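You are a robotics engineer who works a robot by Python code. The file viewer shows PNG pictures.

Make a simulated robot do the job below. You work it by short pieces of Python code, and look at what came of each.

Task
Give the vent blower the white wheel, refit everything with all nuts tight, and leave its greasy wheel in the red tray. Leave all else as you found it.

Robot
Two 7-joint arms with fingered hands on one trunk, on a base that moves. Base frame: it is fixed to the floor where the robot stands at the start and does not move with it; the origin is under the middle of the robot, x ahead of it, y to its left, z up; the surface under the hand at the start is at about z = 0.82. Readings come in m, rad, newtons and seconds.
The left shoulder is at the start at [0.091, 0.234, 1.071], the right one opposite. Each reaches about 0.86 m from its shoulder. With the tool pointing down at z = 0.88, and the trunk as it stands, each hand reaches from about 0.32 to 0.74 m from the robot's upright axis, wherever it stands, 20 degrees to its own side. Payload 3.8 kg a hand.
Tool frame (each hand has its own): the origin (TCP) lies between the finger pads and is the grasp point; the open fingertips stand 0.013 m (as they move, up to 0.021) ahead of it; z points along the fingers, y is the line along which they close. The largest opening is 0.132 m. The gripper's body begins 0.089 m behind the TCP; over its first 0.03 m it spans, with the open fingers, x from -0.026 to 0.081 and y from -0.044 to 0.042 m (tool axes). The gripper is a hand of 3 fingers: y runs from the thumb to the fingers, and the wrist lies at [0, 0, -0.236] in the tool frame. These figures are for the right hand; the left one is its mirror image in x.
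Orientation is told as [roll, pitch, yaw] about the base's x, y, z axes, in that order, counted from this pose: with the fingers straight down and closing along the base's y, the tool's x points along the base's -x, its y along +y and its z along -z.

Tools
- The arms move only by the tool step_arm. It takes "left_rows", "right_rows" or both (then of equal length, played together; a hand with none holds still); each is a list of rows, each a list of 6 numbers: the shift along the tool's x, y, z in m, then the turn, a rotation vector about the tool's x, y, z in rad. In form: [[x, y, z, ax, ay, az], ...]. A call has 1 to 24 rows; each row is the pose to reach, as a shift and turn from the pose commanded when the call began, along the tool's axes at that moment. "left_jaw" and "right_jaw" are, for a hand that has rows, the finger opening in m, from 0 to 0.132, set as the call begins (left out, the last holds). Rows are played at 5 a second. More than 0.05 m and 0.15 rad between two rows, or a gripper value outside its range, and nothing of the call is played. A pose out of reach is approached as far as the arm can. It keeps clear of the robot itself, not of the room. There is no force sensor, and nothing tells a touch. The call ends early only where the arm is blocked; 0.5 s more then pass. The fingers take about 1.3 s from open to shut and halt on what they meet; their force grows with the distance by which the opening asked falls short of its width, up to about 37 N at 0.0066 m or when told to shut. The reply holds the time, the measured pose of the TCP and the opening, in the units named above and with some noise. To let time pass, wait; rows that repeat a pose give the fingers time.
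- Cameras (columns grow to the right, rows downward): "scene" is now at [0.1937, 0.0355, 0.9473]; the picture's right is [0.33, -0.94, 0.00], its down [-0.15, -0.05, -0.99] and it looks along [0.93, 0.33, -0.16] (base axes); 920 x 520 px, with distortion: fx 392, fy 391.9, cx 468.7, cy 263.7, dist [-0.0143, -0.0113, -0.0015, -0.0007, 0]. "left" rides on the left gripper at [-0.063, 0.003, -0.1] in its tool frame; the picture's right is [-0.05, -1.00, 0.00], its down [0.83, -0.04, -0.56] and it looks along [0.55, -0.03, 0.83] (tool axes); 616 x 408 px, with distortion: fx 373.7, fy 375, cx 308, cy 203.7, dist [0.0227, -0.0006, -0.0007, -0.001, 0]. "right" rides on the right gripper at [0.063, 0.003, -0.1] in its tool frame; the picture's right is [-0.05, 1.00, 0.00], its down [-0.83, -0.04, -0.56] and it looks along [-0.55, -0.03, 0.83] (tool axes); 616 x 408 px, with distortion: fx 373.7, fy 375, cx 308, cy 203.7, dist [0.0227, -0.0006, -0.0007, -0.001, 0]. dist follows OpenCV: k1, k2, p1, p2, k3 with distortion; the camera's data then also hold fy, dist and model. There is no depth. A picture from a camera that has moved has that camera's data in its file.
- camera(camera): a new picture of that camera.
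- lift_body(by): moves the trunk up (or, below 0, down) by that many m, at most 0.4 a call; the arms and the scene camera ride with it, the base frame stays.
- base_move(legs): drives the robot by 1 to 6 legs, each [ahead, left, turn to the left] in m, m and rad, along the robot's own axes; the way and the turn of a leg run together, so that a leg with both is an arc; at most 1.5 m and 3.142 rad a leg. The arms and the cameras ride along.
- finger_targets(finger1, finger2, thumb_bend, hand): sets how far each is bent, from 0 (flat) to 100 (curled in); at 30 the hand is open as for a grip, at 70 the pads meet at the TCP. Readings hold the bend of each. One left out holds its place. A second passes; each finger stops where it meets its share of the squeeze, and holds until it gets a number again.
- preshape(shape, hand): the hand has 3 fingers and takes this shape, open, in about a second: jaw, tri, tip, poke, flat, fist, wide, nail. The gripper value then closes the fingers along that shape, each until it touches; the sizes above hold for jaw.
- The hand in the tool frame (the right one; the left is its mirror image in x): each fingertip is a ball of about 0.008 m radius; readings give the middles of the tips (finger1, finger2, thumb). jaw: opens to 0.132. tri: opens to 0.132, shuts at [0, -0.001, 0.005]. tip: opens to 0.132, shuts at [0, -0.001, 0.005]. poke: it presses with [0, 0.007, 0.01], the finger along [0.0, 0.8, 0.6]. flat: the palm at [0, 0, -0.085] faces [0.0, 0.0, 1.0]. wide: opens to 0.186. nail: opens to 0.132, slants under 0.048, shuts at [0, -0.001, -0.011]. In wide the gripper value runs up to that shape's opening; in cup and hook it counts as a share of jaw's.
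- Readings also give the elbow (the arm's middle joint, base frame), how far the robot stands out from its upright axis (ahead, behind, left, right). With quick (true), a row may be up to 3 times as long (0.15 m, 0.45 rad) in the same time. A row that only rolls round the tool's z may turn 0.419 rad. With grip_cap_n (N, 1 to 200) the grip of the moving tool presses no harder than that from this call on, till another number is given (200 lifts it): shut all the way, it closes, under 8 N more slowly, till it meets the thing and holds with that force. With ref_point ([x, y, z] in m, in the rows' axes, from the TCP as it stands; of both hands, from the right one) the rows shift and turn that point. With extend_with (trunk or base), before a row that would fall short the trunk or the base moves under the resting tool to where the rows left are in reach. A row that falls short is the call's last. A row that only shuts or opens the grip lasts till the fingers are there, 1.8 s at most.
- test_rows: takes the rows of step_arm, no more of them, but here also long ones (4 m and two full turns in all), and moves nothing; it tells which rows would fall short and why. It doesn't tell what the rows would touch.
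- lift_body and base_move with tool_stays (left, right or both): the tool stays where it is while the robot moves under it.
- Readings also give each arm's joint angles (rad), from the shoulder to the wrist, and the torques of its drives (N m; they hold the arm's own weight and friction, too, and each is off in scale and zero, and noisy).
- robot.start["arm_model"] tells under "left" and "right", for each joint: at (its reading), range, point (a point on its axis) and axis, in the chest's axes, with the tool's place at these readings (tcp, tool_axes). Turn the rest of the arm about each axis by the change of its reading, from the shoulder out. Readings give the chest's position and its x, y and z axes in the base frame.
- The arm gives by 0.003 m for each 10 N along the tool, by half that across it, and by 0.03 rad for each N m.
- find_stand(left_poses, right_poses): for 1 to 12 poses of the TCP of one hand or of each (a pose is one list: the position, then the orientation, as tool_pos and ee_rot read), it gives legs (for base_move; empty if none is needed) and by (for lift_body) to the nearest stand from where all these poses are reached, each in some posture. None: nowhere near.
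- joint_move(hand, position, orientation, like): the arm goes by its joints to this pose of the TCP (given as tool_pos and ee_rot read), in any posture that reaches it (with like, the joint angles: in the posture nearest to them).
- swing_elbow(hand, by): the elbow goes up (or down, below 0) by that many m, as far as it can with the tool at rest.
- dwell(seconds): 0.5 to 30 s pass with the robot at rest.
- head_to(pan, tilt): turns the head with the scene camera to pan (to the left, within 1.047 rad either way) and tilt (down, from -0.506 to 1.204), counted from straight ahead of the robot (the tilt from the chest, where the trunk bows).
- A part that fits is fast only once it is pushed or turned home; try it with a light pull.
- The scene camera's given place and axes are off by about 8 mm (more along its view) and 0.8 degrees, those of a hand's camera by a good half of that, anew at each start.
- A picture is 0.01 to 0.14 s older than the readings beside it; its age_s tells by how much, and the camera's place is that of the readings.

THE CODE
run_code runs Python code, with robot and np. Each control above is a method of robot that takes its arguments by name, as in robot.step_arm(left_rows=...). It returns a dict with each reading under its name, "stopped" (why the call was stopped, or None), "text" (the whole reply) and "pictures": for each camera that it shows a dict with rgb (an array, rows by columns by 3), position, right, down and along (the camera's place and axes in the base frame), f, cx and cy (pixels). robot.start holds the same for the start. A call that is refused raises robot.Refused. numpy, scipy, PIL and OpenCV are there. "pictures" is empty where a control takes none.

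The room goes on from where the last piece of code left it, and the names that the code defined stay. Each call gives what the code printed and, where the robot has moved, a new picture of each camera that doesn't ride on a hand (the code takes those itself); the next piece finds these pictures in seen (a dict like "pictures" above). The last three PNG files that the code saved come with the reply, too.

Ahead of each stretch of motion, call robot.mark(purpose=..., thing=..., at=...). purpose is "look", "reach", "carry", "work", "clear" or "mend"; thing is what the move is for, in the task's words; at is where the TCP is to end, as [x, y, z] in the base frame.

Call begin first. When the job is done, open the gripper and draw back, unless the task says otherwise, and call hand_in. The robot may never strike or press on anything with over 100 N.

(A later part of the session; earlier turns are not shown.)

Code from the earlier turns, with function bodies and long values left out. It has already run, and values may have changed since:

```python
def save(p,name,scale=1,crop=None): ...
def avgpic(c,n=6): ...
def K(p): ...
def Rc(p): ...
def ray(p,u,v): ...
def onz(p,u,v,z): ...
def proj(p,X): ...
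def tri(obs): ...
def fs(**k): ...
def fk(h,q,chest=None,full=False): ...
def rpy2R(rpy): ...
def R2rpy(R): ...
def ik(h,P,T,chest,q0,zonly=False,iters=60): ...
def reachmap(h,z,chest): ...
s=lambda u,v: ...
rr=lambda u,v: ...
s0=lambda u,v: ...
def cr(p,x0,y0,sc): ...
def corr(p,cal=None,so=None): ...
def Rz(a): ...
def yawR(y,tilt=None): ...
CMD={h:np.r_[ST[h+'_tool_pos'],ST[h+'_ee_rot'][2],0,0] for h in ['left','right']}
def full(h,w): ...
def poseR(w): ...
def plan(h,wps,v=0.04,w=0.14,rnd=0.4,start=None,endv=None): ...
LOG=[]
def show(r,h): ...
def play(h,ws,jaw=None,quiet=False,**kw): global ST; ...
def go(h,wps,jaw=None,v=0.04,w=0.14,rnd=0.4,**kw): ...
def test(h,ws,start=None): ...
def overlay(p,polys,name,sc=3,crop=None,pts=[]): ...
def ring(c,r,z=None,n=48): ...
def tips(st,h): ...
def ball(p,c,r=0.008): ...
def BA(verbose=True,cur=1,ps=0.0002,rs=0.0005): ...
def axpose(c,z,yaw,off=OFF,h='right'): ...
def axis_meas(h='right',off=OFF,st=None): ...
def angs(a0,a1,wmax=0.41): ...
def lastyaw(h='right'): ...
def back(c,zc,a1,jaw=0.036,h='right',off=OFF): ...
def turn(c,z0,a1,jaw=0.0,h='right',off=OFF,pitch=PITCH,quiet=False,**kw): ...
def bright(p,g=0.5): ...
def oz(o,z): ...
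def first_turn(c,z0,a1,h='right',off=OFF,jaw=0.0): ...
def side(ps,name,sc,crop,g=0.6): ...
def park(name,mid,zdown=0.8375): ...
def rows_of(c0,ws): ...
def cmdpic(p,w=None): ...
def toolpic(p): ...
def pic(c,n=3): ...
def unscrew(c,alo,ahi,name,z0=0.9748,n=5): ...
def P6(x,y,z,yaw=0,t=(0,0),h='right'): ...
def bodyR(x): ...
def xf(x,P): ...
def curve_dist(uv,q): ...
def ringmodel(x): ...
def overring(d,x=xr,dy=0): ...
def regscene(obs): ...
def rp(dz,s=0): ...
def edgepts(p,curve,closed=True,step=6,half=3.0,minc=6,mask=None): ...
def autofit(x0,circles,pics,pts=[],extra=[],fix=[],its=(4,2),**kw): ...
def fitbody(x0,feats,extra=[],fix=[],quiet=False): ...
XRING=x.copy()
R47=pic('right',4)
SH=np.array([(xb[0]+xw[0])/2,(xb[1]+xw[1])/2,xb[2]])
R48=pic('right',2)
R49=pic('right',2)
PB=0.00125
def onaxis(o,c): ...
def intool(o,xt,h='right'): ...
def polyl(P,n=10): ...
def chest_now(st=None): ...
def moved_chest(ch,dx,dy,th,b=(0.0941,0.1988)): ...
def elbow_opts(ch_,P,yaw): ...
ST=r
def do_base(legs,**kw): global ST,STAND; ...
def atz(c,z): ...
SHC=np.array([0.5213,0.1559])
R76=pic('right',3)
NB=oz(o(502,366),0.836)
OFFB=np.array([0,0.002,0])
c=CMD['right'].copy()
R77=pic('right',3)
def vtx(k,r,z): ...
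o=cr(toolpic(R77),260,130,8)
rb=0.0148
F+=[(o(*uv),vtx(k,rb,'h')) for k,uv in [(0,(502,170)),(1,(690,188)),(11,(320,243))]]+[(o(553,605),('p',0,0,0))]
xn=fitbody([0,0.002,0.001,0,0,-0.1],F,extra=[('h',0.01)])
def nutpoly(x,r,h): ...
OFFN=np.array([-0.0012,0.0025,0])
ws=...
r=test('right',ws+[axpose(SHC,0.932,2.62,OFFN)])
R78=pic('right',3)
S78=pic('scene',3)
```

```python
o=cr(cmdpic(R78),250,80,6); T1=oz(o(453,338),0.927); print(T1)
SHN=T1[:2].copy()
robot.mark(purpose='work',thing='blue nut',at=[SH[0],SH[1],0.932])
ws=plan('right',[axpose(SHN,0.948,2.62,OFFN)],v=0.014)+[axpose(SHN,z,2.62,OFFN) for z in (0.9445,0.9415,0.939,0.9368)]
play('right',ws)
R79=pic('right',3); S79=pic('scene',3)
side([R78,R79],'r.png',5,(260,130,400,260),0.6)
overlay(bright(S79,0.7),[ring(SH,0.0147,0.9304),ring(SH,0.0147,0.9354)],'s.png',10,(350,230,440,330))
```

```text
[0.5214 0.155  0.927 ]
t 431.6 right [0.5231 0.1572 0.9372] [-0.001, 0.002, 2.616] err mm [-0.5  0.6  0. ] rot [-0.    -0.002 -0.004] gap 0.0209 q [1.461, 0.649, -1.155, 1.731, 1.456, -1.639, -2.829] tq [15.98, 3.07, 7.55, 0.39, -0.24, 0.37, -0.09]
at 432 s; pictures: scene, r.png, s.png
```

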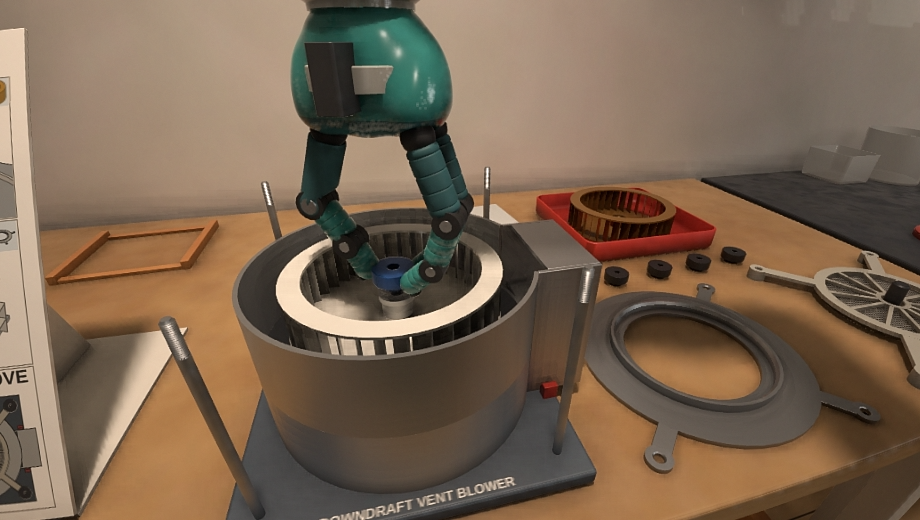

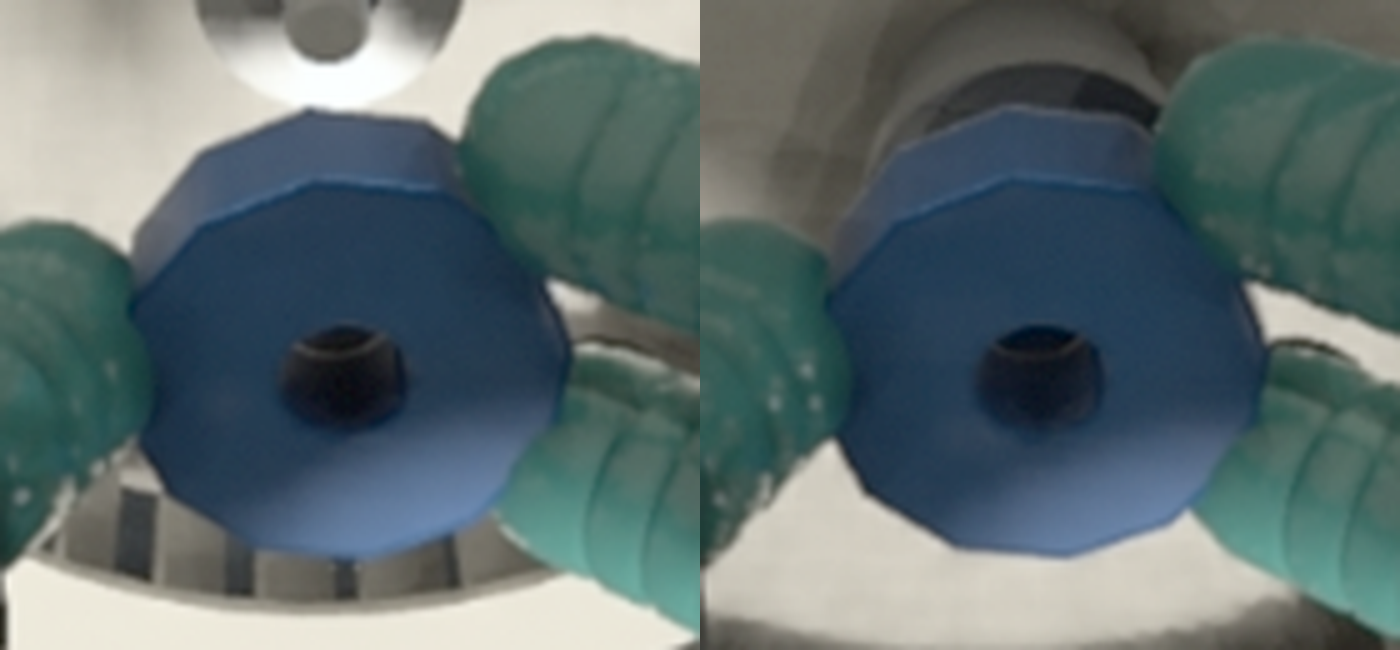

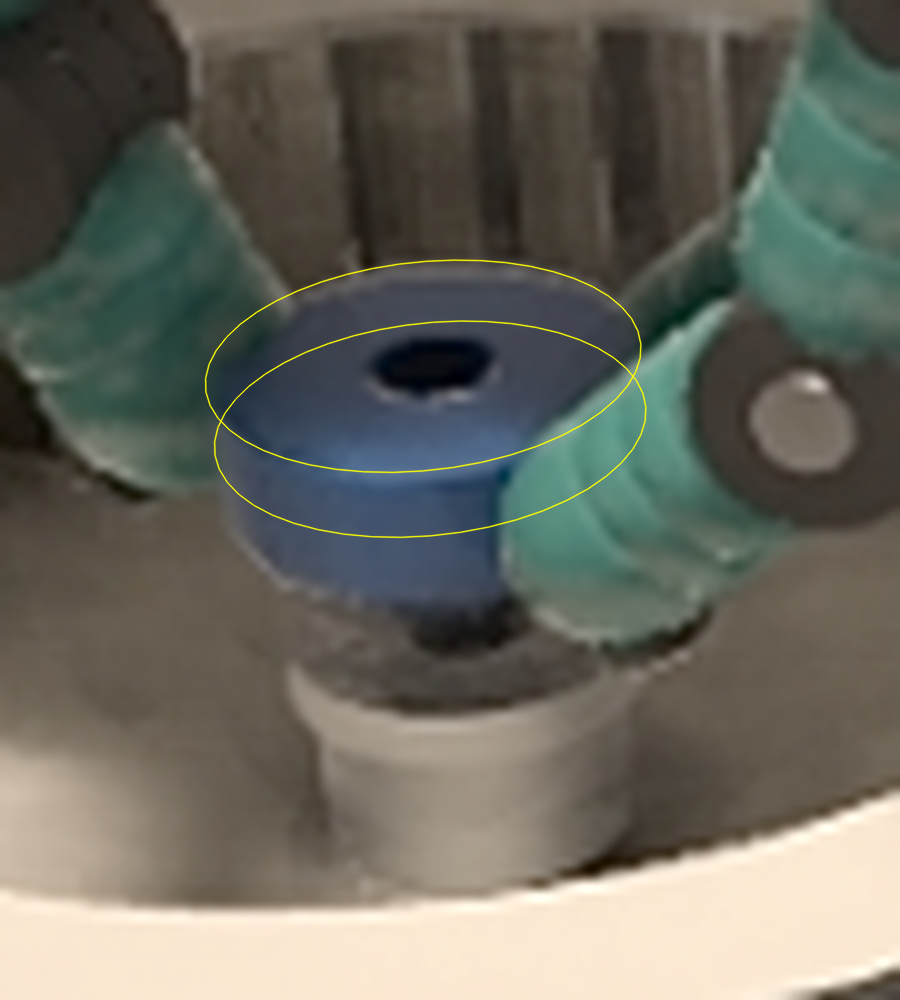

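```python
SHC=np.array([0.5213,0.1555]); OFFB=np.array([0,0.0022,0])
z0=0.9360
turn(SHC,z0,-3.1,jaw=None,off=OFFN,pitch=PB)
R80=pic('right',2); S80=pic('scene',3)
side([R79,R80],'r.png',5,(260,130,400,260),0.6)
overlay(bright(S80,0.7),[ring(SH,0.0147,0.9304),ring(SH,0.0147,0.9354)],'s.png',10,(350,230,440,330))
```

```text
t 435.2 right [0.5231 0.159  0.9365] [0.006, 0.001, -3.103] err mm [0.8 1.  1.2] rot [-0.006 -0.001 -0.003] gap 0.0209 q [1.372, 0.599, -1.033, 1.731, 1.37, -1.749, 2.878] tq [15.8, 1.48, 8.08, 1.06, 0.04, 0.67, -0.07]
at 435 s; pictures: scene, r.png, s.png
```

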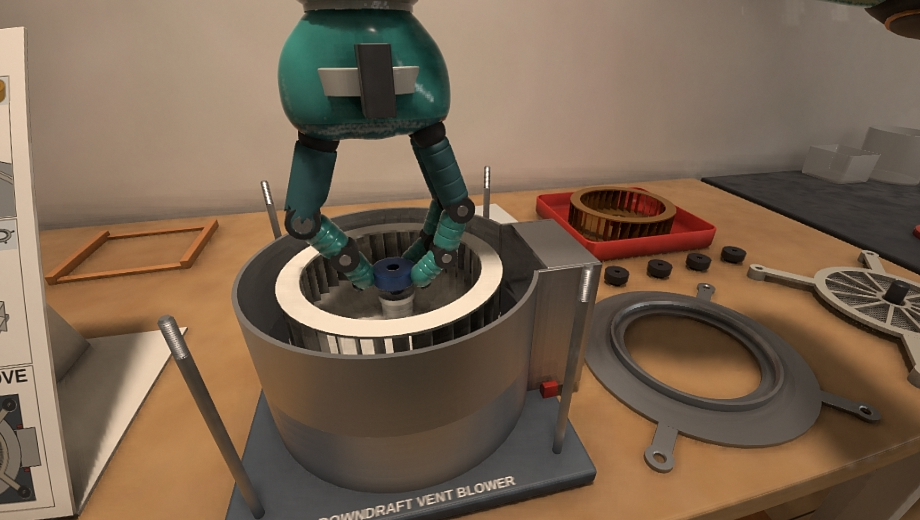

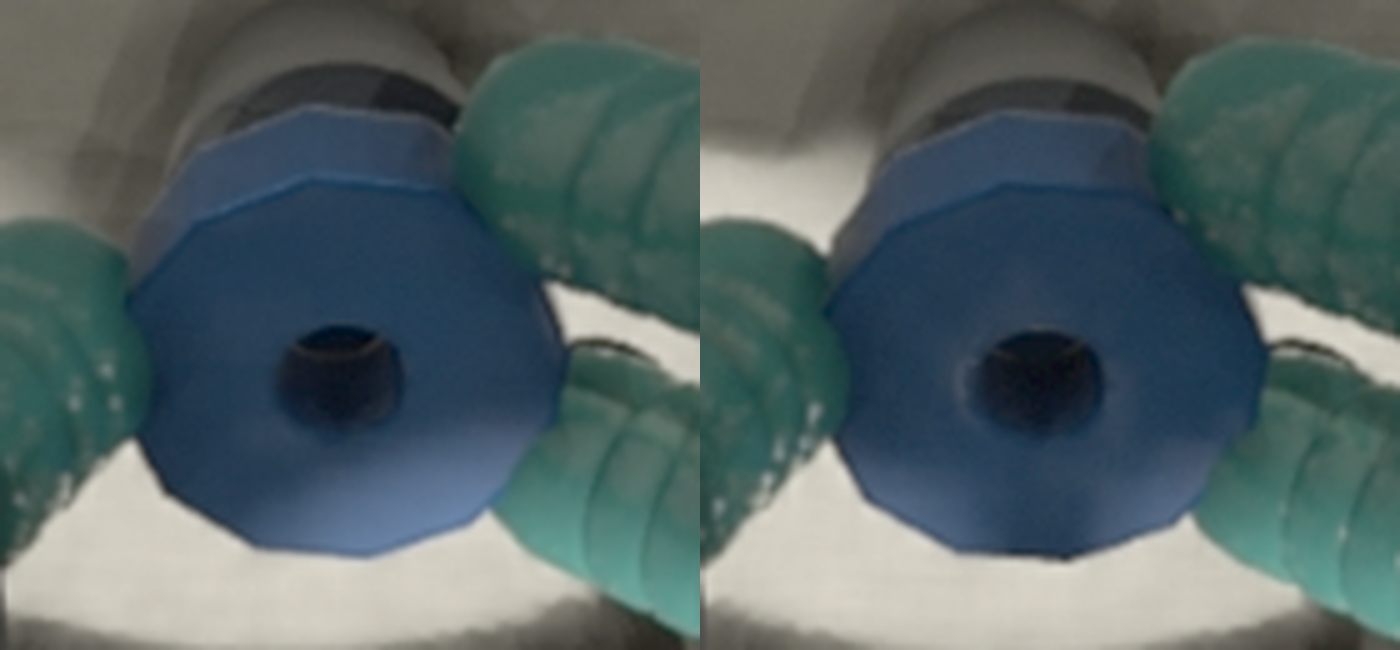

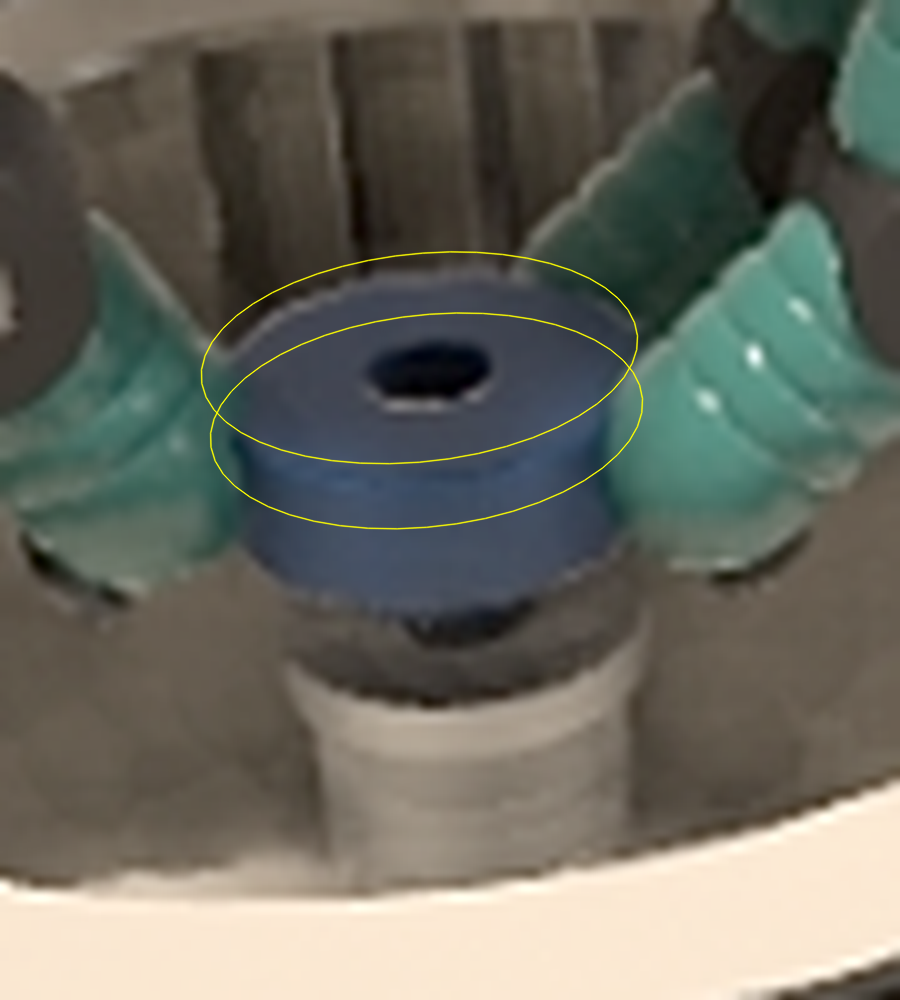

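```python
def holez(p,c,zg,rad=0.0042):
    # height of a nut's top from the dark bore in the scene picture
    q=corr(p); uv=proj(q,np.r_[c[:2],zg])[0]; g=p['rgb'].astype(float).sum(2)
    rr=int(round(np.ptp(proj(q,ring(c,rad,zg))[:,0])*0.5))+2; u0,v0=np.round(uv).astype(int)
    w=g[v0-4:v0+5,u0-rr:u0+rr+1]; m=np.clip(np.median(w)*0.75-w,0,None)
    vv,uu=np.mgrid[v0-4:v0+5,u0-rr:u0+rr+1]; u,v=(uu*m).sum()/m.sum(),(vv*m).sum()/m.sum()
    return onaxis((p,u,v),c)
print(holez(S79,SH,0.935),holez(S80,SH,0.934))
z0=0.9353; log=[]
for i in range(2):
    back(SHC,z0,2.62,jaw=0.04,off=OFFB); turn(SHC,z0,-3.1,jaw=0.014,off=OFFB,pitch=PB); z0-=PB*5.72/6.283
    s=pic('scene',3); log.append(pic('right',2)); print(holez(s,SH,z0-0.001))
side(log,'r.png',5,(260,130,400,260),0.6)
overlay(bright(s,0.7),[ring(SH,0.0147,0.9304),ring(SH,0.0147,0.9354)],'s.png',10,(350,230,440,330))
```

```text
[0.5209 0.1558 0.935 ] [0.5209 0.1557 0.9338]
t 443.8 right [0.5222 0.1585 0.9349] [0.004, 0.002, -3.1] err mm [1.1 0.8 0.3] rot [-0.004 -0.002 -0.   ] gap 0.0235 q [1.361, 0.595, -1.028, 1.733, 1.361, -1.752, 2.875] tq [15.69, 2.33, 7.33, 0.29, 0.1, 0.13, -0.02]  
[0.5209 0.156  0.9328]
t 452.6 right [0.5227 0.1579 0.9336] [0.001, 0.006, -3.101] err mm [1.6 0.2 0.2] rot [-0.001 -0.006 -0.001] gap 0.0235 q [1.358, 0.597, -1.026, 1.737, 1.358, -1.752, 2.876] tq [15.59, 2.68, 7.51, 0.95, 0.06, 0.09, 0.0]  
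[0.5209 0.156  0.9317]
at 453 s; pictures: scene, r.png, s.png
```

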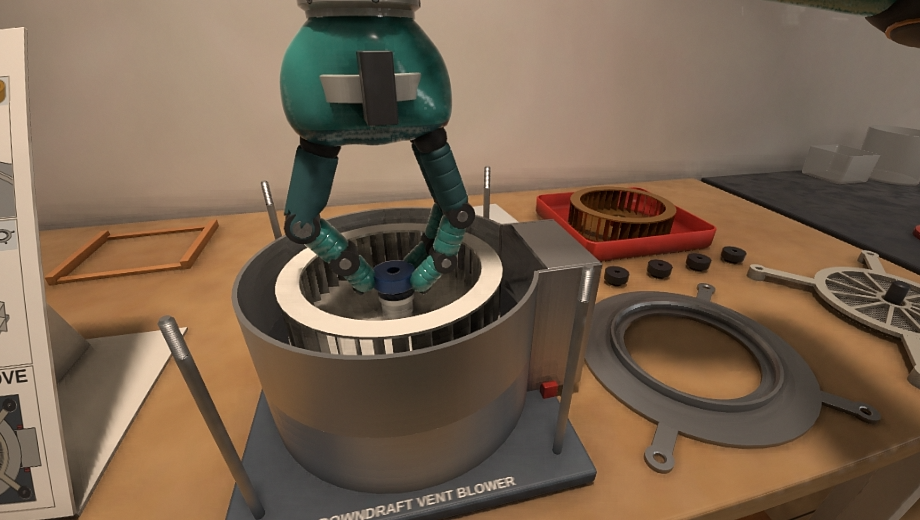

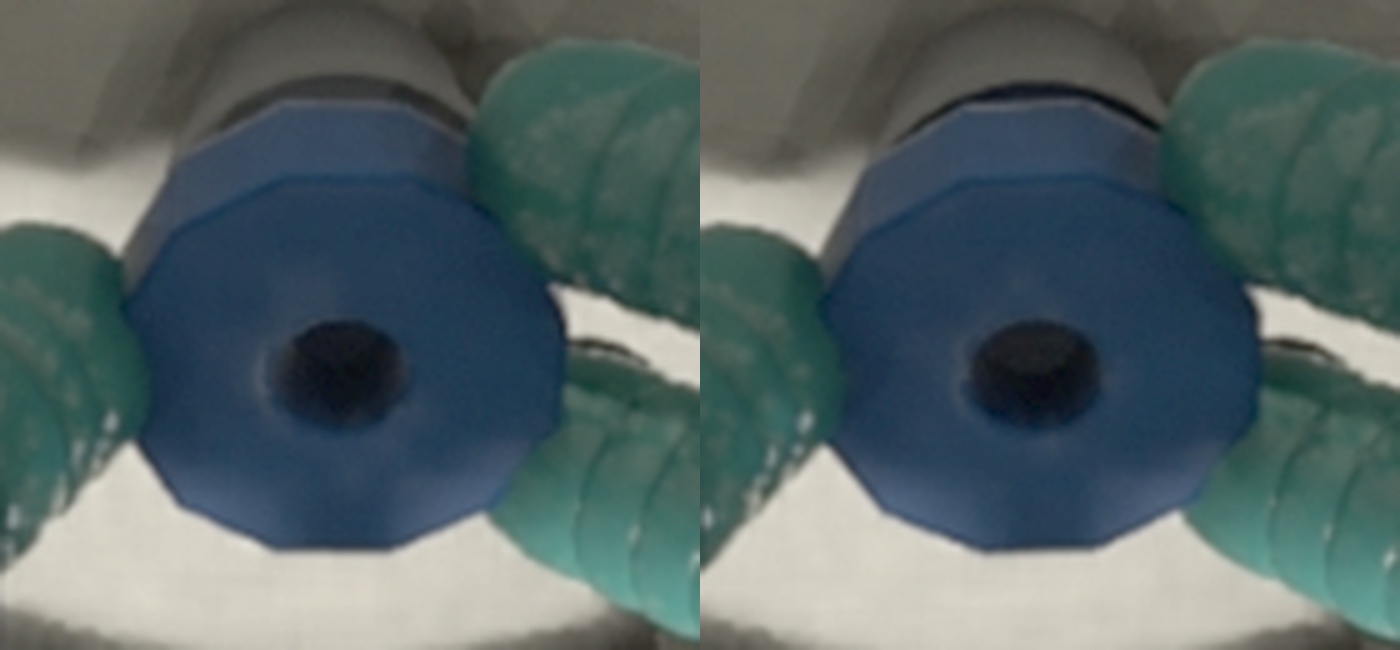

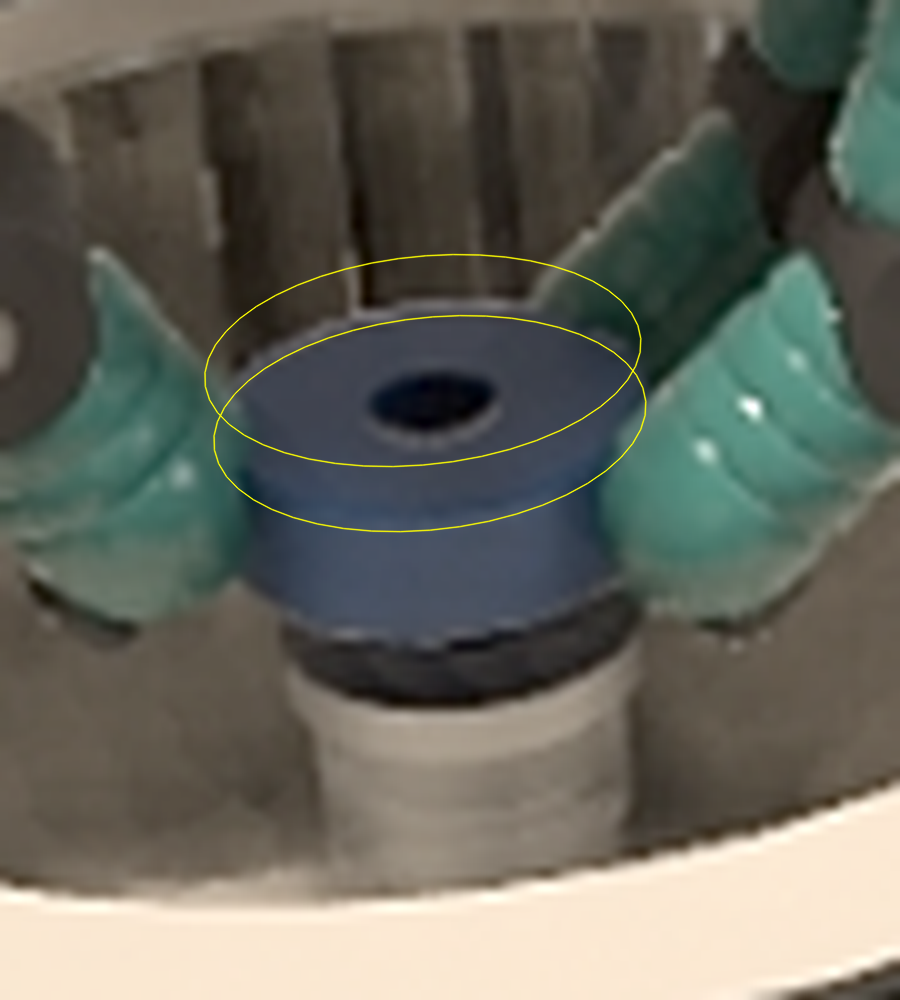

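```python
for n in ['S45','S46','S47','S48','S49','S50','S51','S52']:
    try: print(n,globals()[n]['st']['clock'],holez(globals()[n],SH,0.9304))
    except Exception as e: print(n,e)
back(SHC,z0,2.62,jaw=0.04,off=OFFB); turn(SHC,z0,-3.1,jaw=0.014,off=OFFB,pitch=PB,grip_cap_n=200); z0-=PB*5.72/6.283
s=pic('scene',3); log.append(pic('right',2)); print(holez(s,SH,z0-0.001))
side(log[-2:],'r.png',5,(260,130,400,260),0.6)
overlay(bright(s,0.7),[ring(SH,0.0147,0.9304)],'s.png',10,(350,230,440,330))
```

```text
S45 289.1 [0.521  0.1567 0.9298]
S46 291.2 [0.521  0.1567 0.9298]
S47 298.2 [0.521  0.1568 0.9304]
S48 300.8 [0.521  0.1564 0.9301]
S49 302.4 [0.5209 0.1558 0.93  ]
S50 305.6 [0.5209 0.1558 0.9311]
S51 314.3 [0.5209 0.1558 0.9321]
S52 342.7 [0.5209 0.1562 0.9338]
t 461.6 right [0.5217 0.1594 0.9314] [0.004, 0.006, -3.098] err mm [ 0.6  1.7 -0.9] rot [-0.004 -0.006  0.002] gap 0.0229 q [1.363, 0.599, -1.042, 1.735, 1.363, -1.738, 2.876] tq [17.42, 4.54, 8.91, 1.27, 0.11, -0.2, -0.1]  
[0.5209 0.156  0.931 ]
at 462 s; pictures: scene, r.png, s.png
```

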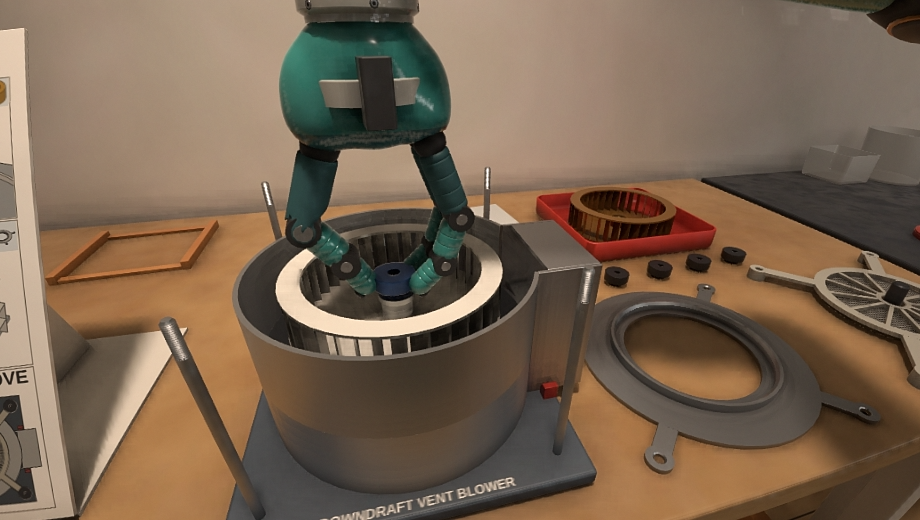

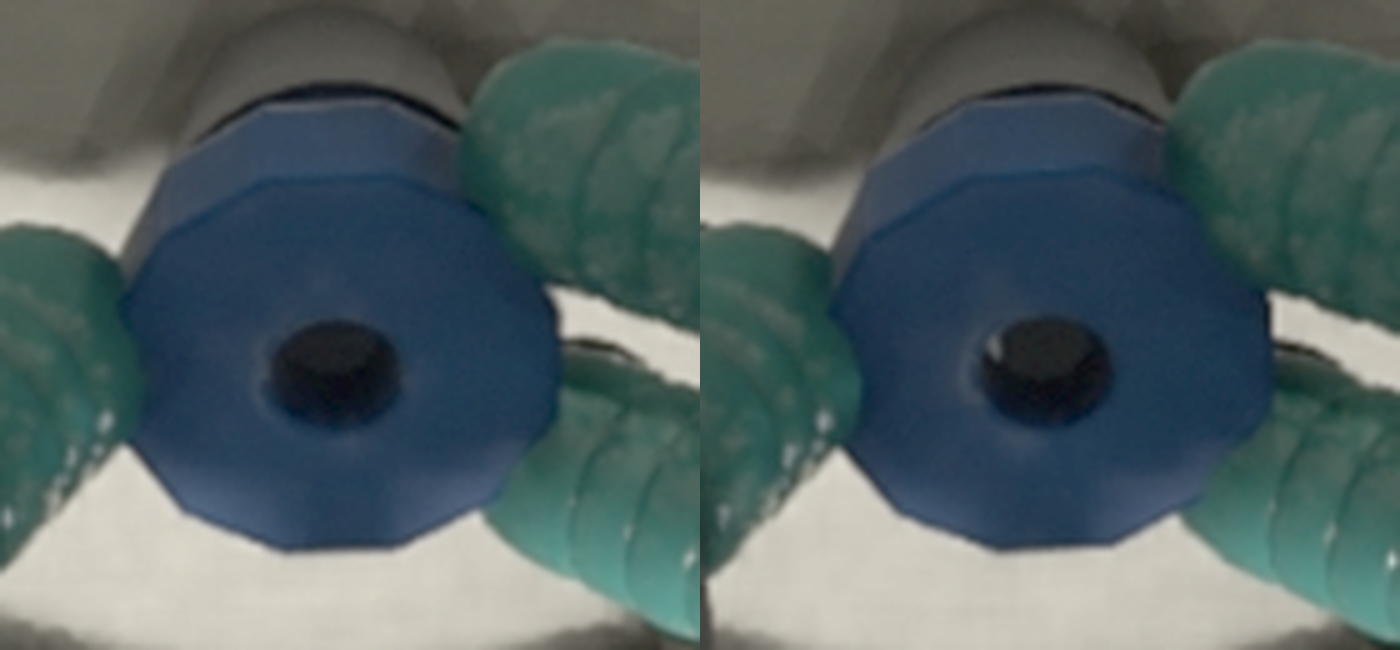

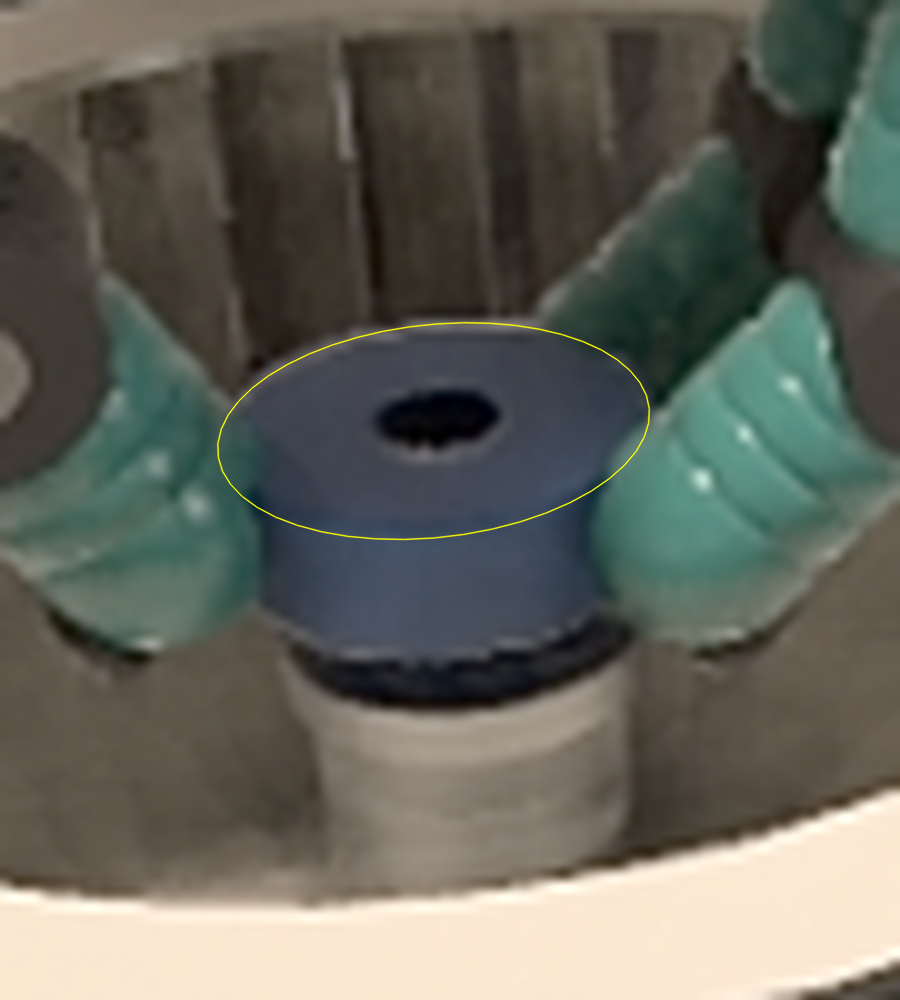

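```python
def tq7(n=4):
    v=[ST['right_joint torques'][6]]
    for _ in range(n-1): v.append(robot.camera(camera='right')['right_joint torques'][6])
    return np.mean(v)
def rotz(c,z,a1,off,jaw=None,pitch=0):
    a0=lastyaw(); d=a1-a0; n=max(1,int(np.ceil(abs(d)/0.3)))
    A=angs(a0,a1) if abs(d)>0.9 else a0+d*np.arange(1,n+1)/n
    return play('right',([CMD['right'].copy()] if jaw is not None else [])+[axpose(c,z+pitch*(a-a0)/6.283,a,off) for a in A],jaw=jaw,quiet=True)
def state(): print('yaw cmd %.2f lag %.3f tq7 %.2f gap %.4f z %.4f'%(CMD['right'][3],(ST['right_ee_rot'][2]-CMD['right'][3]+np.pi)%(2*np.pi)-np.pi,tq7(),ST['right_finger_gap'],ST['right_tool_pos'][2]),ST['right_joint torques'])
back(SHC,z0,2.62,jaw=0.04,off=OFFB)
rotz(SHC,z0,0.1,OFFB,jaw=0.0,pitch=PB); z0-=PB*2.52/6.283; state(); log=[pic('right',1)]
while CMD['right'][3]>-2.5 and ST['right_joint torques'][6]<0.15:
    rotz(SHC,z0,CMD['right'][3]-0.6,OFFB,pitch=PB); z0-=PB*0.6/6.283; state(); log.append(pic('right',1))
s=pic('scene',3); print(holez(s,SH,0.9302))
side(log[-3:],'r.png',3.5,(260,130,400,260),0.6)
```

```text
Traceback (most recent call last):
  File "code112", line 11, in <module>
    rotz(SHC,z0,0.1,OFFB,jaw=0.0,pitch=PB); z0-=PB*2.52/6.283; state(); log=[pic('right',1)]
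                                                               ~~~~~^^
  File "code112", line 9, in state
    def state(): print('yaw cmd %.2f lag %.3f tq7 %.2f gap %.4f z %.4f'%(CMD['right'][3],(ST['right_ee_rot'][2]-CMD['right'][3]+np.pi)%(2*np.pi)-np.pi,tq7(),ST['right_finger_gap'],ST['right_tool_pos'][2]),ST['right_joint torques'])
                                                                                                                                                       ~~~^^
  File "code112", line 3, in tq7
    for _ in range(n-1): v.append(robot.camera(camera='right')['right_joint torques'][6])
                                  ~~~~~~~~~~~~~~~~~~~~~~~~~~~~^^^^^^^^^^^^^^^^^^^^^^^
KeyError: 'right_joint torques'
at 470 s; pictures: scene
```

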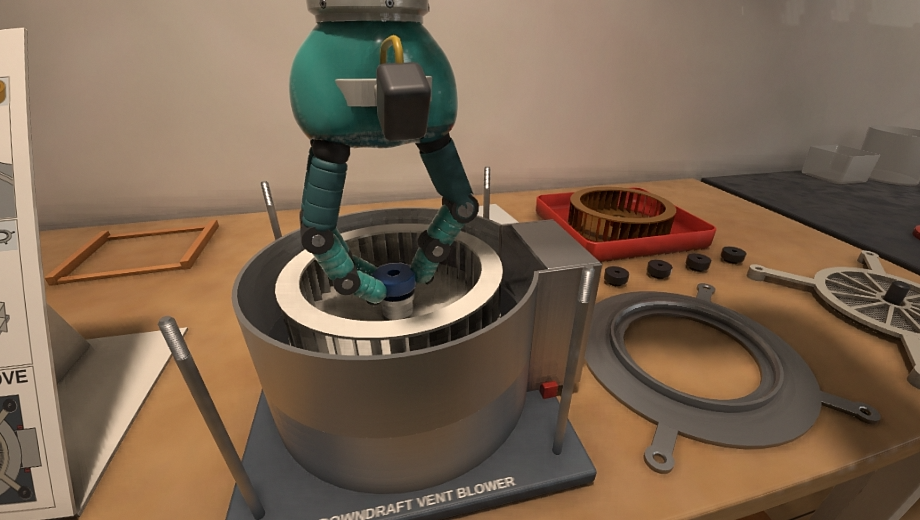

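```python
def state(): print('yaw cmd %.2f lag %.3f tq7 %.2f gap %.4f z %.4f'%(CMD['right'][3],(ST['right_ee_rot'][2]-CMD['right'][3]+np.pi)%(2*np.pi)-np.pi,ST['right_joint torques'][6],ST['right_finger_gap'],ST['right_tool_pos'][2]),ST['right_joint torques'])
state(); log=[pic('right',1)]
while CMD['right'][3]>-2.55 and ST['right_joint torques'][6]<0.15:
    rotz(SHC,z0,CMD['right'][3]-0.6,OFFB,pitch=PB); z0-=PB*0.6/6.283; state(); log.append(pic('right',1))
s=pic('scene',3); print(holez(s,SH,0.9302))
side(log[-3:],'r.png',3.5,(260,130,400,260),0.6)
```

```text
yaw cmd 0.10 lag 0.005 tq7 0.28 gap 0.0221 z 0.9293 [15.69, 3.65, 7.68, 0.53, 0.33, 0.22, 0.28]
[0.5209 0.1559 0.9299]
at 470 s; pictures: r.png
```

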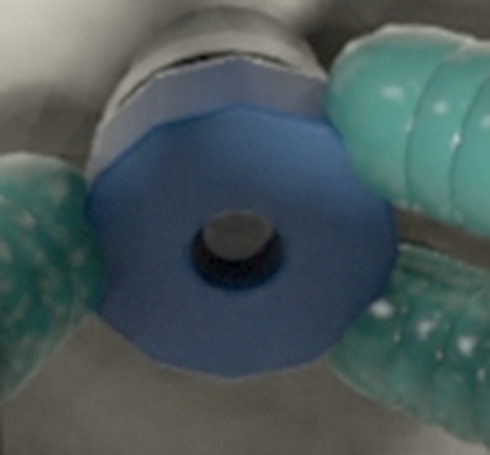

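```python
log=[pic('right',2)]
for d in (0.2,0.2):
    rotz(SHC,z0,CMD['right'][3]-d,OFFB); state(); log.append(pic('right',2))
side(log,'r.png',4,(265,130,395,260),0.6)
```

```text
yaw cmd -0.10 lag 0.010 tq7 0.25 gap 0.0216 z 0.9307 [16.97, 5.28, 8.04, -1.23, -1.16, 0.28, 0.25]
yaw cmd -0.30 lag 0.012 tq7 0.15 gap 0.0211 z 0.9320 [17.34, 5.96, 8.79, -2.42, -2.2, 0.36, 0.15]
at 472 s; pictures: scene, r.png
```

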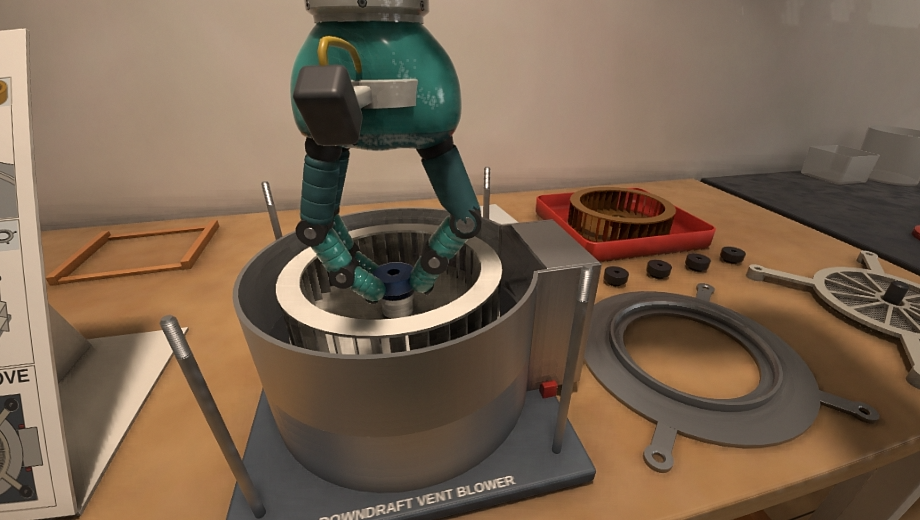

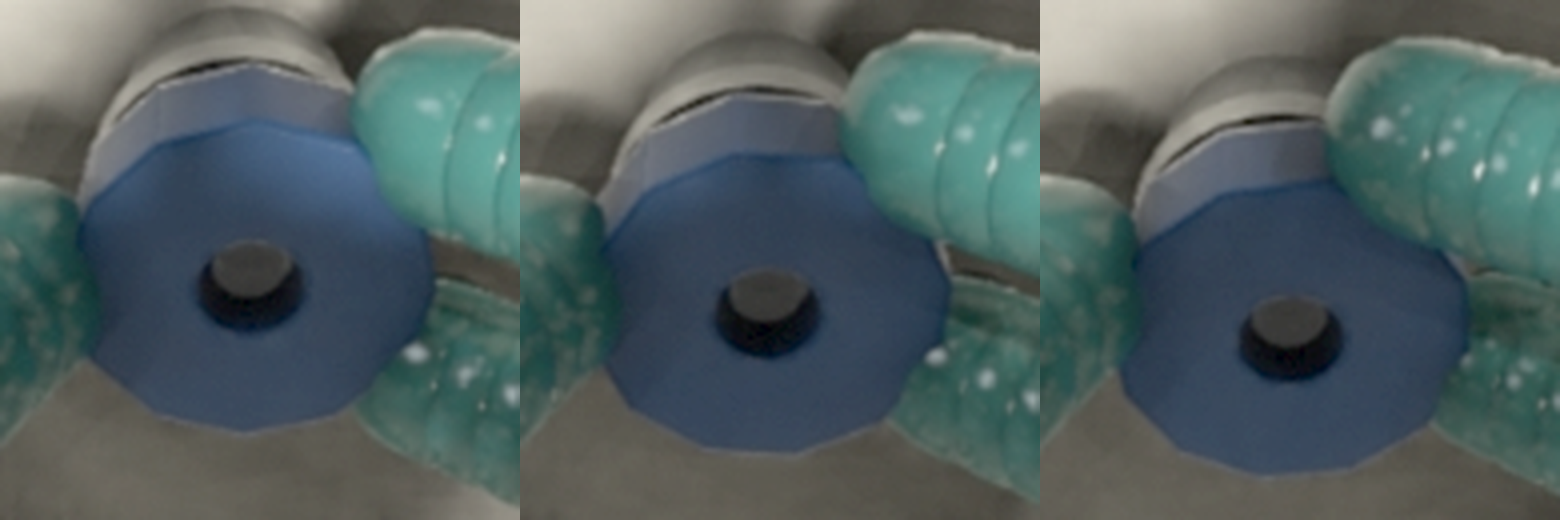

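```python
for n in ['R47','R48','R49','R50']:
    p=globals()[n]; st=p['st']; print(n,st['clock'],p['cmd'],st['right_ee_rot'],st['right_joint torques'],st['right_finger_gap'])
side([R47,R48,R49],'r.png',4,(265,120,395,260),0.6)
for r_ in LOG:
    if 20<r_['clock']<75: print(r_['clock'],r_['right_tool_pos'],r_['right_ee_rot'],r_['right_finger_gap'],r_['right_joint torques'])
```

```text
R47 298.2 [ 0.5206  0.158   0.9654 -2.7     0.      0.    ] [0.003, 0.002, -2.703] [15.77, 3.79, 7.26, -1.73, 0.18, 0.11, -0.13] 0.0396
R48 300.8 [ 0.5207  0.1581  0.9323 -3.05    0.      0.    ] [0.001, 0.002, -3.048] [16.92, 3.9, 6.87, -2.1, -0.01, -0.17, -0.04] 0.0223
R49 302.4 [ 0.52    0.1579  0.9323 -2.66    0.      0.    ] [0.005, 0.003, -2.666] [16.24, 3.69, 7.49, -1.84, -0.35, 0.23, -0.31] 0.0221
R50 305.6 [0.5218 0.1579 0.9332 2.6    0.     0.    ] [0.004, 0.0, 2.601] [16.09, 2.23, 7.65, -0.11, 0.64, 0.38, -0.1] 0.0221
20.6 [0.425, 0.0722, 0.976] [0.004, -0.003, 2.698] 0.02 [15.5, 3.63, 8.1, -1.65, -0.59, 0.06, -0.13]
25.6 [0.4228, 0.0712, 0.9768] [0.001, 0.002, -3.0] 0.0352 [12.77, 0.97, 6.11, -1.68, 0.02, 0.23, -0.08]
29.9 [0.4255, 0.072, 0.9764] [0.003, 0.0, 2.751] 0.0238 [12.58, 1.8, 6.58, -0.47, 0.59, 0.18, -0.15]
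34.3 [0.4237, 0.0716, 0.9765] [-0.002, 0.001, -3.003] 0.0363 [13.16, 1.78, 6.33, -2.01, 0.15, 0.29, -0.12]
38.5 [0.4248, 0.0702, 0.9767] [0.004, -0.001, 2.75] 0.0212 [14.22, 2.61, 7.14, -0.65, 0.3, 0.24, -0.09]
43.2 [0.4243, 0.0727, 0.9768] [-0.003, 0.004, -3.003] 0.0368 [12.92, 2.15, 5.94, -1.24, -0.09, 0.32, -0.09]
47.3 [0.4247, 0.0715, 0.9783] [0.003, -0.001, 2.751] 0.0208 [13.49, 2.29, 7.29, -0.89, 0.35, 0.23, -0.07]
51.8 [0.4238, 0.0726, 0.978] [0.0, 0.005, -3.007] 0.0356 [13.04, 1.43, 6.21, -1.5, -0.04, 0.26, -0.16]
55.8 [0.4251, 0.072, 0.9792] [0.001, 0.004, 2.751] 0.0222 [12.57, 1.84, 6.79, -0.86, 0.63, 0.13, -0.1]
56.4 [0.4254, 0.0724, 0.9814] [-0.001, 0.002, 2.747] 0.0222 [14.02, 2.82, 7.14, -1.11, 0.31, 0.12, -0.02]
61.5 [0.6151, -0.2912, 0.839] [-0.001, -0.005, -0.003] 0.022 [14.47, 5.84, 5.87, -2.35, 0.01, 0.29, -0.12]
63.4 [0.6147, -0.2913, 0.8638] [-0.003, -0.005, -0.003] 0.0408 [15.18, 5.6, 6.09, -2.31, 0.12, 0.11, -0.18]
68.4 [0.6071, 0.0611, 1.0061] [-0.001, -0.001, -3.003] 0.0408 [17.08, 3.44, 6.55, -2.24, 0.1, 0.2, -0.1]
70.1 [0.608, 0.0597, 0.9748] [0.0, 0.003, 2.729] 0.0358 [17.02, 2.51, 6.61, -2.61, 0.15, 0.14, -0.12]
74.9 [0.6098, 0.0612, 0.9751] [0.002, -0.001, 2.156] 0.0191 [16.85, 5.68, 7.26, -1.57, -0.36, -0.36, -0.16]
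at 472 s; pictures: r.png
```

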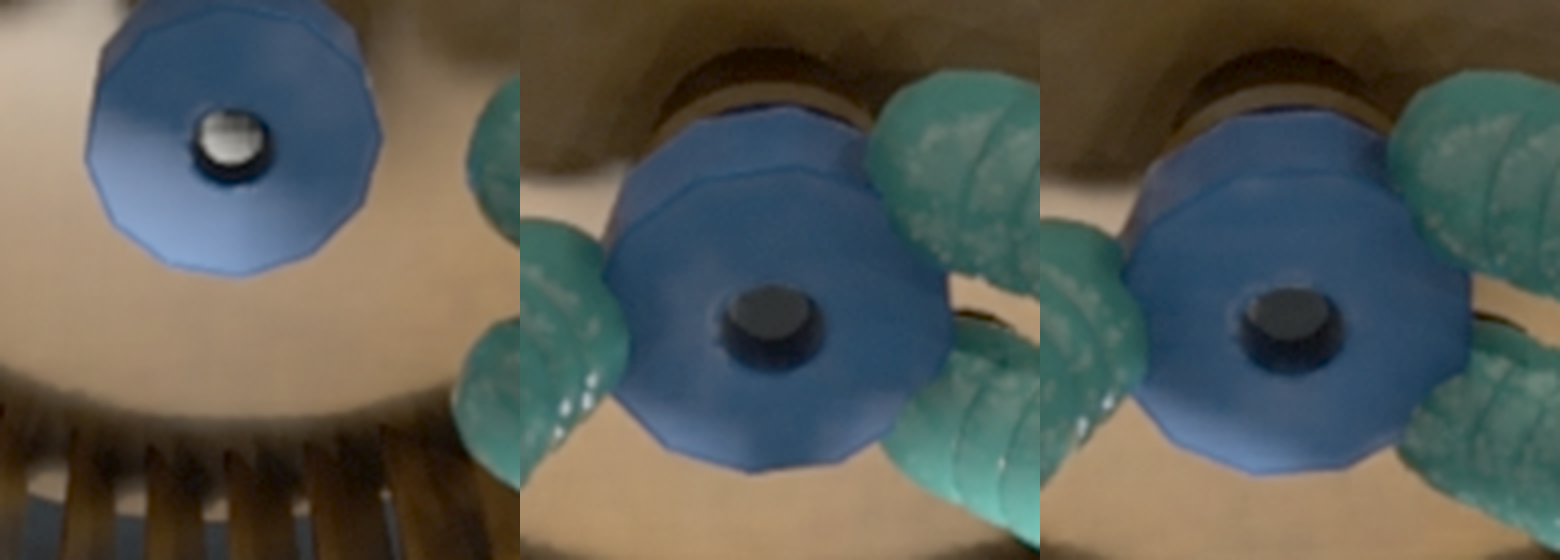

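```python
z0=0.9312
play('right',[CMD['right'].copy(),axpose(SHC,z0,-0.1,OFFB)],jaw=0.036,quiet=True); a=pic('right',2)
c=CMD['right'].copy(); play('right',[c,c],jaw=0.0,quiet=True); state(); log=[pic('right',2)]
for d in (0.1,0.1):
    rotz(SHC,z0,CMD['right'][3]-d,OFFB); state(); log.append(pic('right',2))
side(log,'r.png',4,(265,130,395,260),0.6)
```

```text
yaw cmd -0.10 lag -0.005 tq7 -0.18 gap 0.0235 z 0.9296 [16.56, 3.17, 8.3, 0.7, -0.04, 0.45, -0.18]
yaw cmd -0.20 lag 0.010 tq7 0.02 gap 0.0232 z 0.9297 [17.78, 4.1, 9.18, -0.21, -0.19, 0.27, 0.02]
yaw cmd -0.30 lag 0.015 tq7 0.39 gap 0.0231 z 0.9304 [18.27, 4.19, 9.92, 0.23, -0.04, 0.18, 0.39]
at 476 s; pictures: scene, r.png
```

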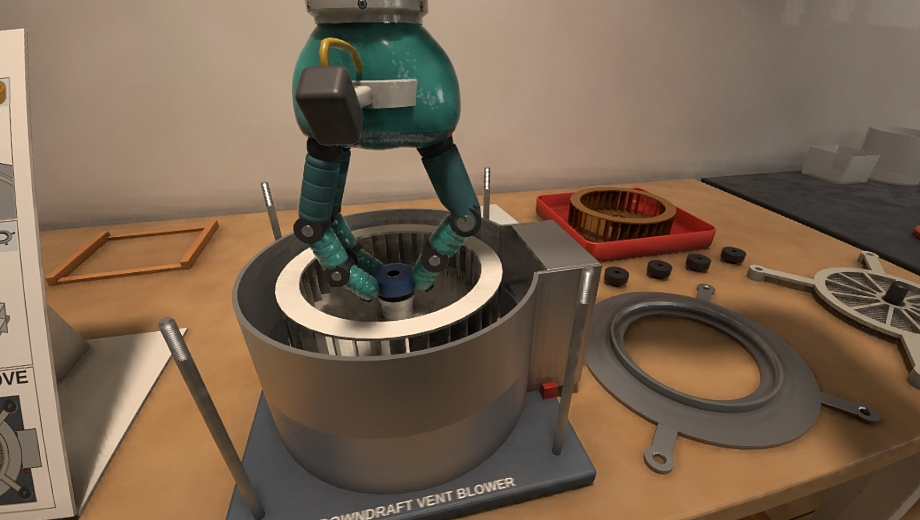

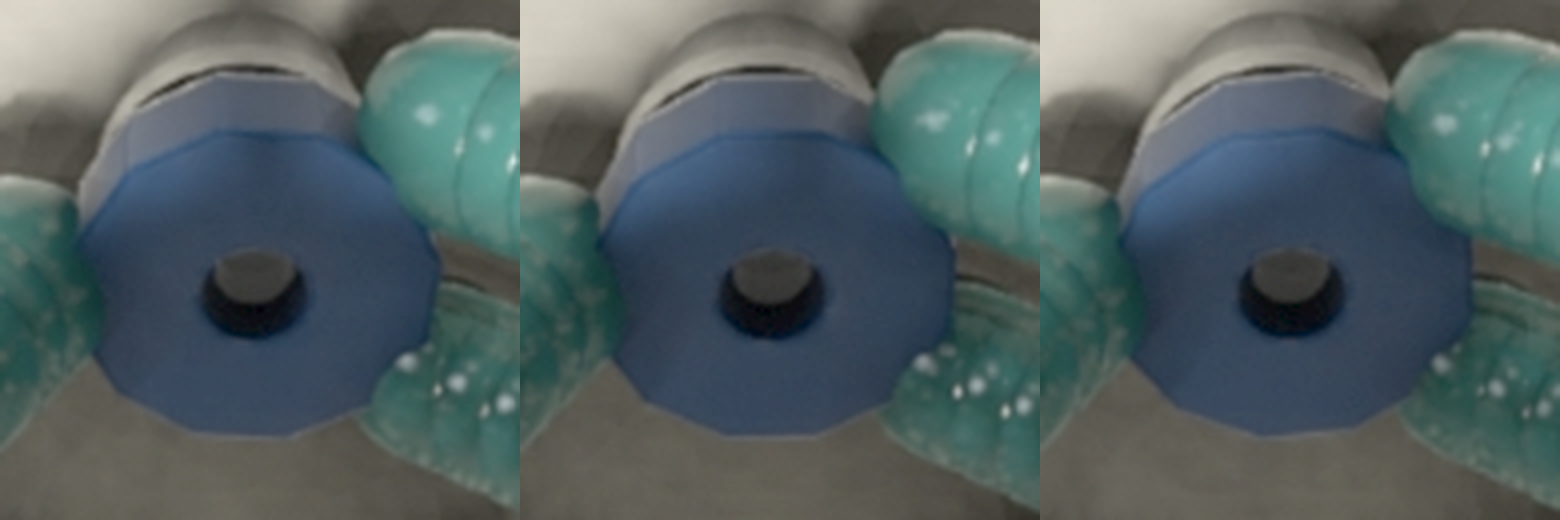

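```python
robot.mark(purpose='clear',thing='blue nut',at=[SH[0],SH[1],0.96])
c=axpose(SHC,0.9315,-0.27,OFFB)
play('right',[c,c+[0,0,0.008,0,0,0],c+[0,0,0.03,0,0,0]],jaw=0.04)
R81=pic('right',3); side([R81],'w.png',2,(0,0,616,408),0.8)
YR=XRING[5]; er=np.array([np.sin(YR),-np.cos(YR)]); GR=XRING[:2]+er*0.0785; print(XRING,GR)
robot.mark(purpose='reach',thing='inlet ring',at=[GR[0],GR[1],0.825])
ws=plan('right',[axpose(SHC,0.995,-0.25),P6(0.505,-0.04,0.995,-0.18),P6(GR[0],GR[1],0.91,YR),P6(GR[0],GR[1],0.872,YR)],v=0.04)
r=test('right',ws); assert 'every row' in r['text']
play('right',ws,jaw=0.06)
R82=pic('right',3)
r=robot.preshape(shape='nail',hand='right'); ST=r; LOG.append(r); print(r['right_fingertips'],r['right_finger_gap'],r['right_bend'])
play('right',[P6(GR[0],GR[1],z,YR) for z in (0.868,0.862,0.857,0.853,0.851,0.85)],jaw=0.048); print(ST['right_fingertips'],ST['right_bend'])
R83=pic('right',3); S83=pic('scene',4)
overlay(cmdpic(R83),ringmodel(XRING),'r.png',2.5); save(bright(S83,0.7),'s.png',6,(680,200,900,400))
```

```text
t 477.3 right [0.5214 0.1536 0.9625] [-0.002, -0.006, -0.27] err mm [0.8 0.2 0.6] rot [-0.004 -0.005 -0.   ] gap 0.0399 q [1.501, 0.674, -1.136, 1.749, 1.508, -1.667, 0.063] tq [16.46, 3.14, 7.44, 0.4, 0.1, 0.19, -0.07]  
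[ 0.4847 -0.0986  0.8245  0.     -0.     -0.1062] [ 0.4764 -0.1767]
every row is in reach
right fingertips at the last pose, as now bent (base frame): [[0.468, -0.148, 0.867], [0.492, -0.15, 0.867], [0.475, -0.204, 0.868]]
t 480.2 right [ 0.4766 -0.176   0.8726] [0.005, -0.003, -0.111] err mm [0.3 0.7 0.2] rot [ 0.005 -0.004 -0.005] gap 0.0603 q [0.937, 1.51, -1.026, 1.981, 1.494, -1.3, -0.747] tq [9.99, 7.41, 7.18, -0.01, -0.02, 0.22, -0.01]  
[[0.0119, 0.0726, 0.0057], [-0.0118, 0.0727, 0.0059], [-0.0003, -0.0732, 0.0052]] 0.1316 [30.0, 31.0, 32.0]
t 482.8 right [ 0.4769 -0.1756  0.8514] [0.005, -0.005, -0.111] err mm [0.6 1.1 1. ] rot [ 0.004 -0.006 -0.005] gap 0.0532 q [0.937, 1.485, -1.084, 1.957, 1.461, -1.253, -0.744] tq [10.75, 7.74, 6.92, 0.3, 0.08, 0.19, -0.13]  
[[0.0126, 0.0319, -0.0094], [-0.0121, 0.0318, -0.0106], [0.0003, -0.0351, -0.0079]] [59.0, 59.0, 42.0]
at 483 s; pictures: scene, w.png, r.png, s.png
```

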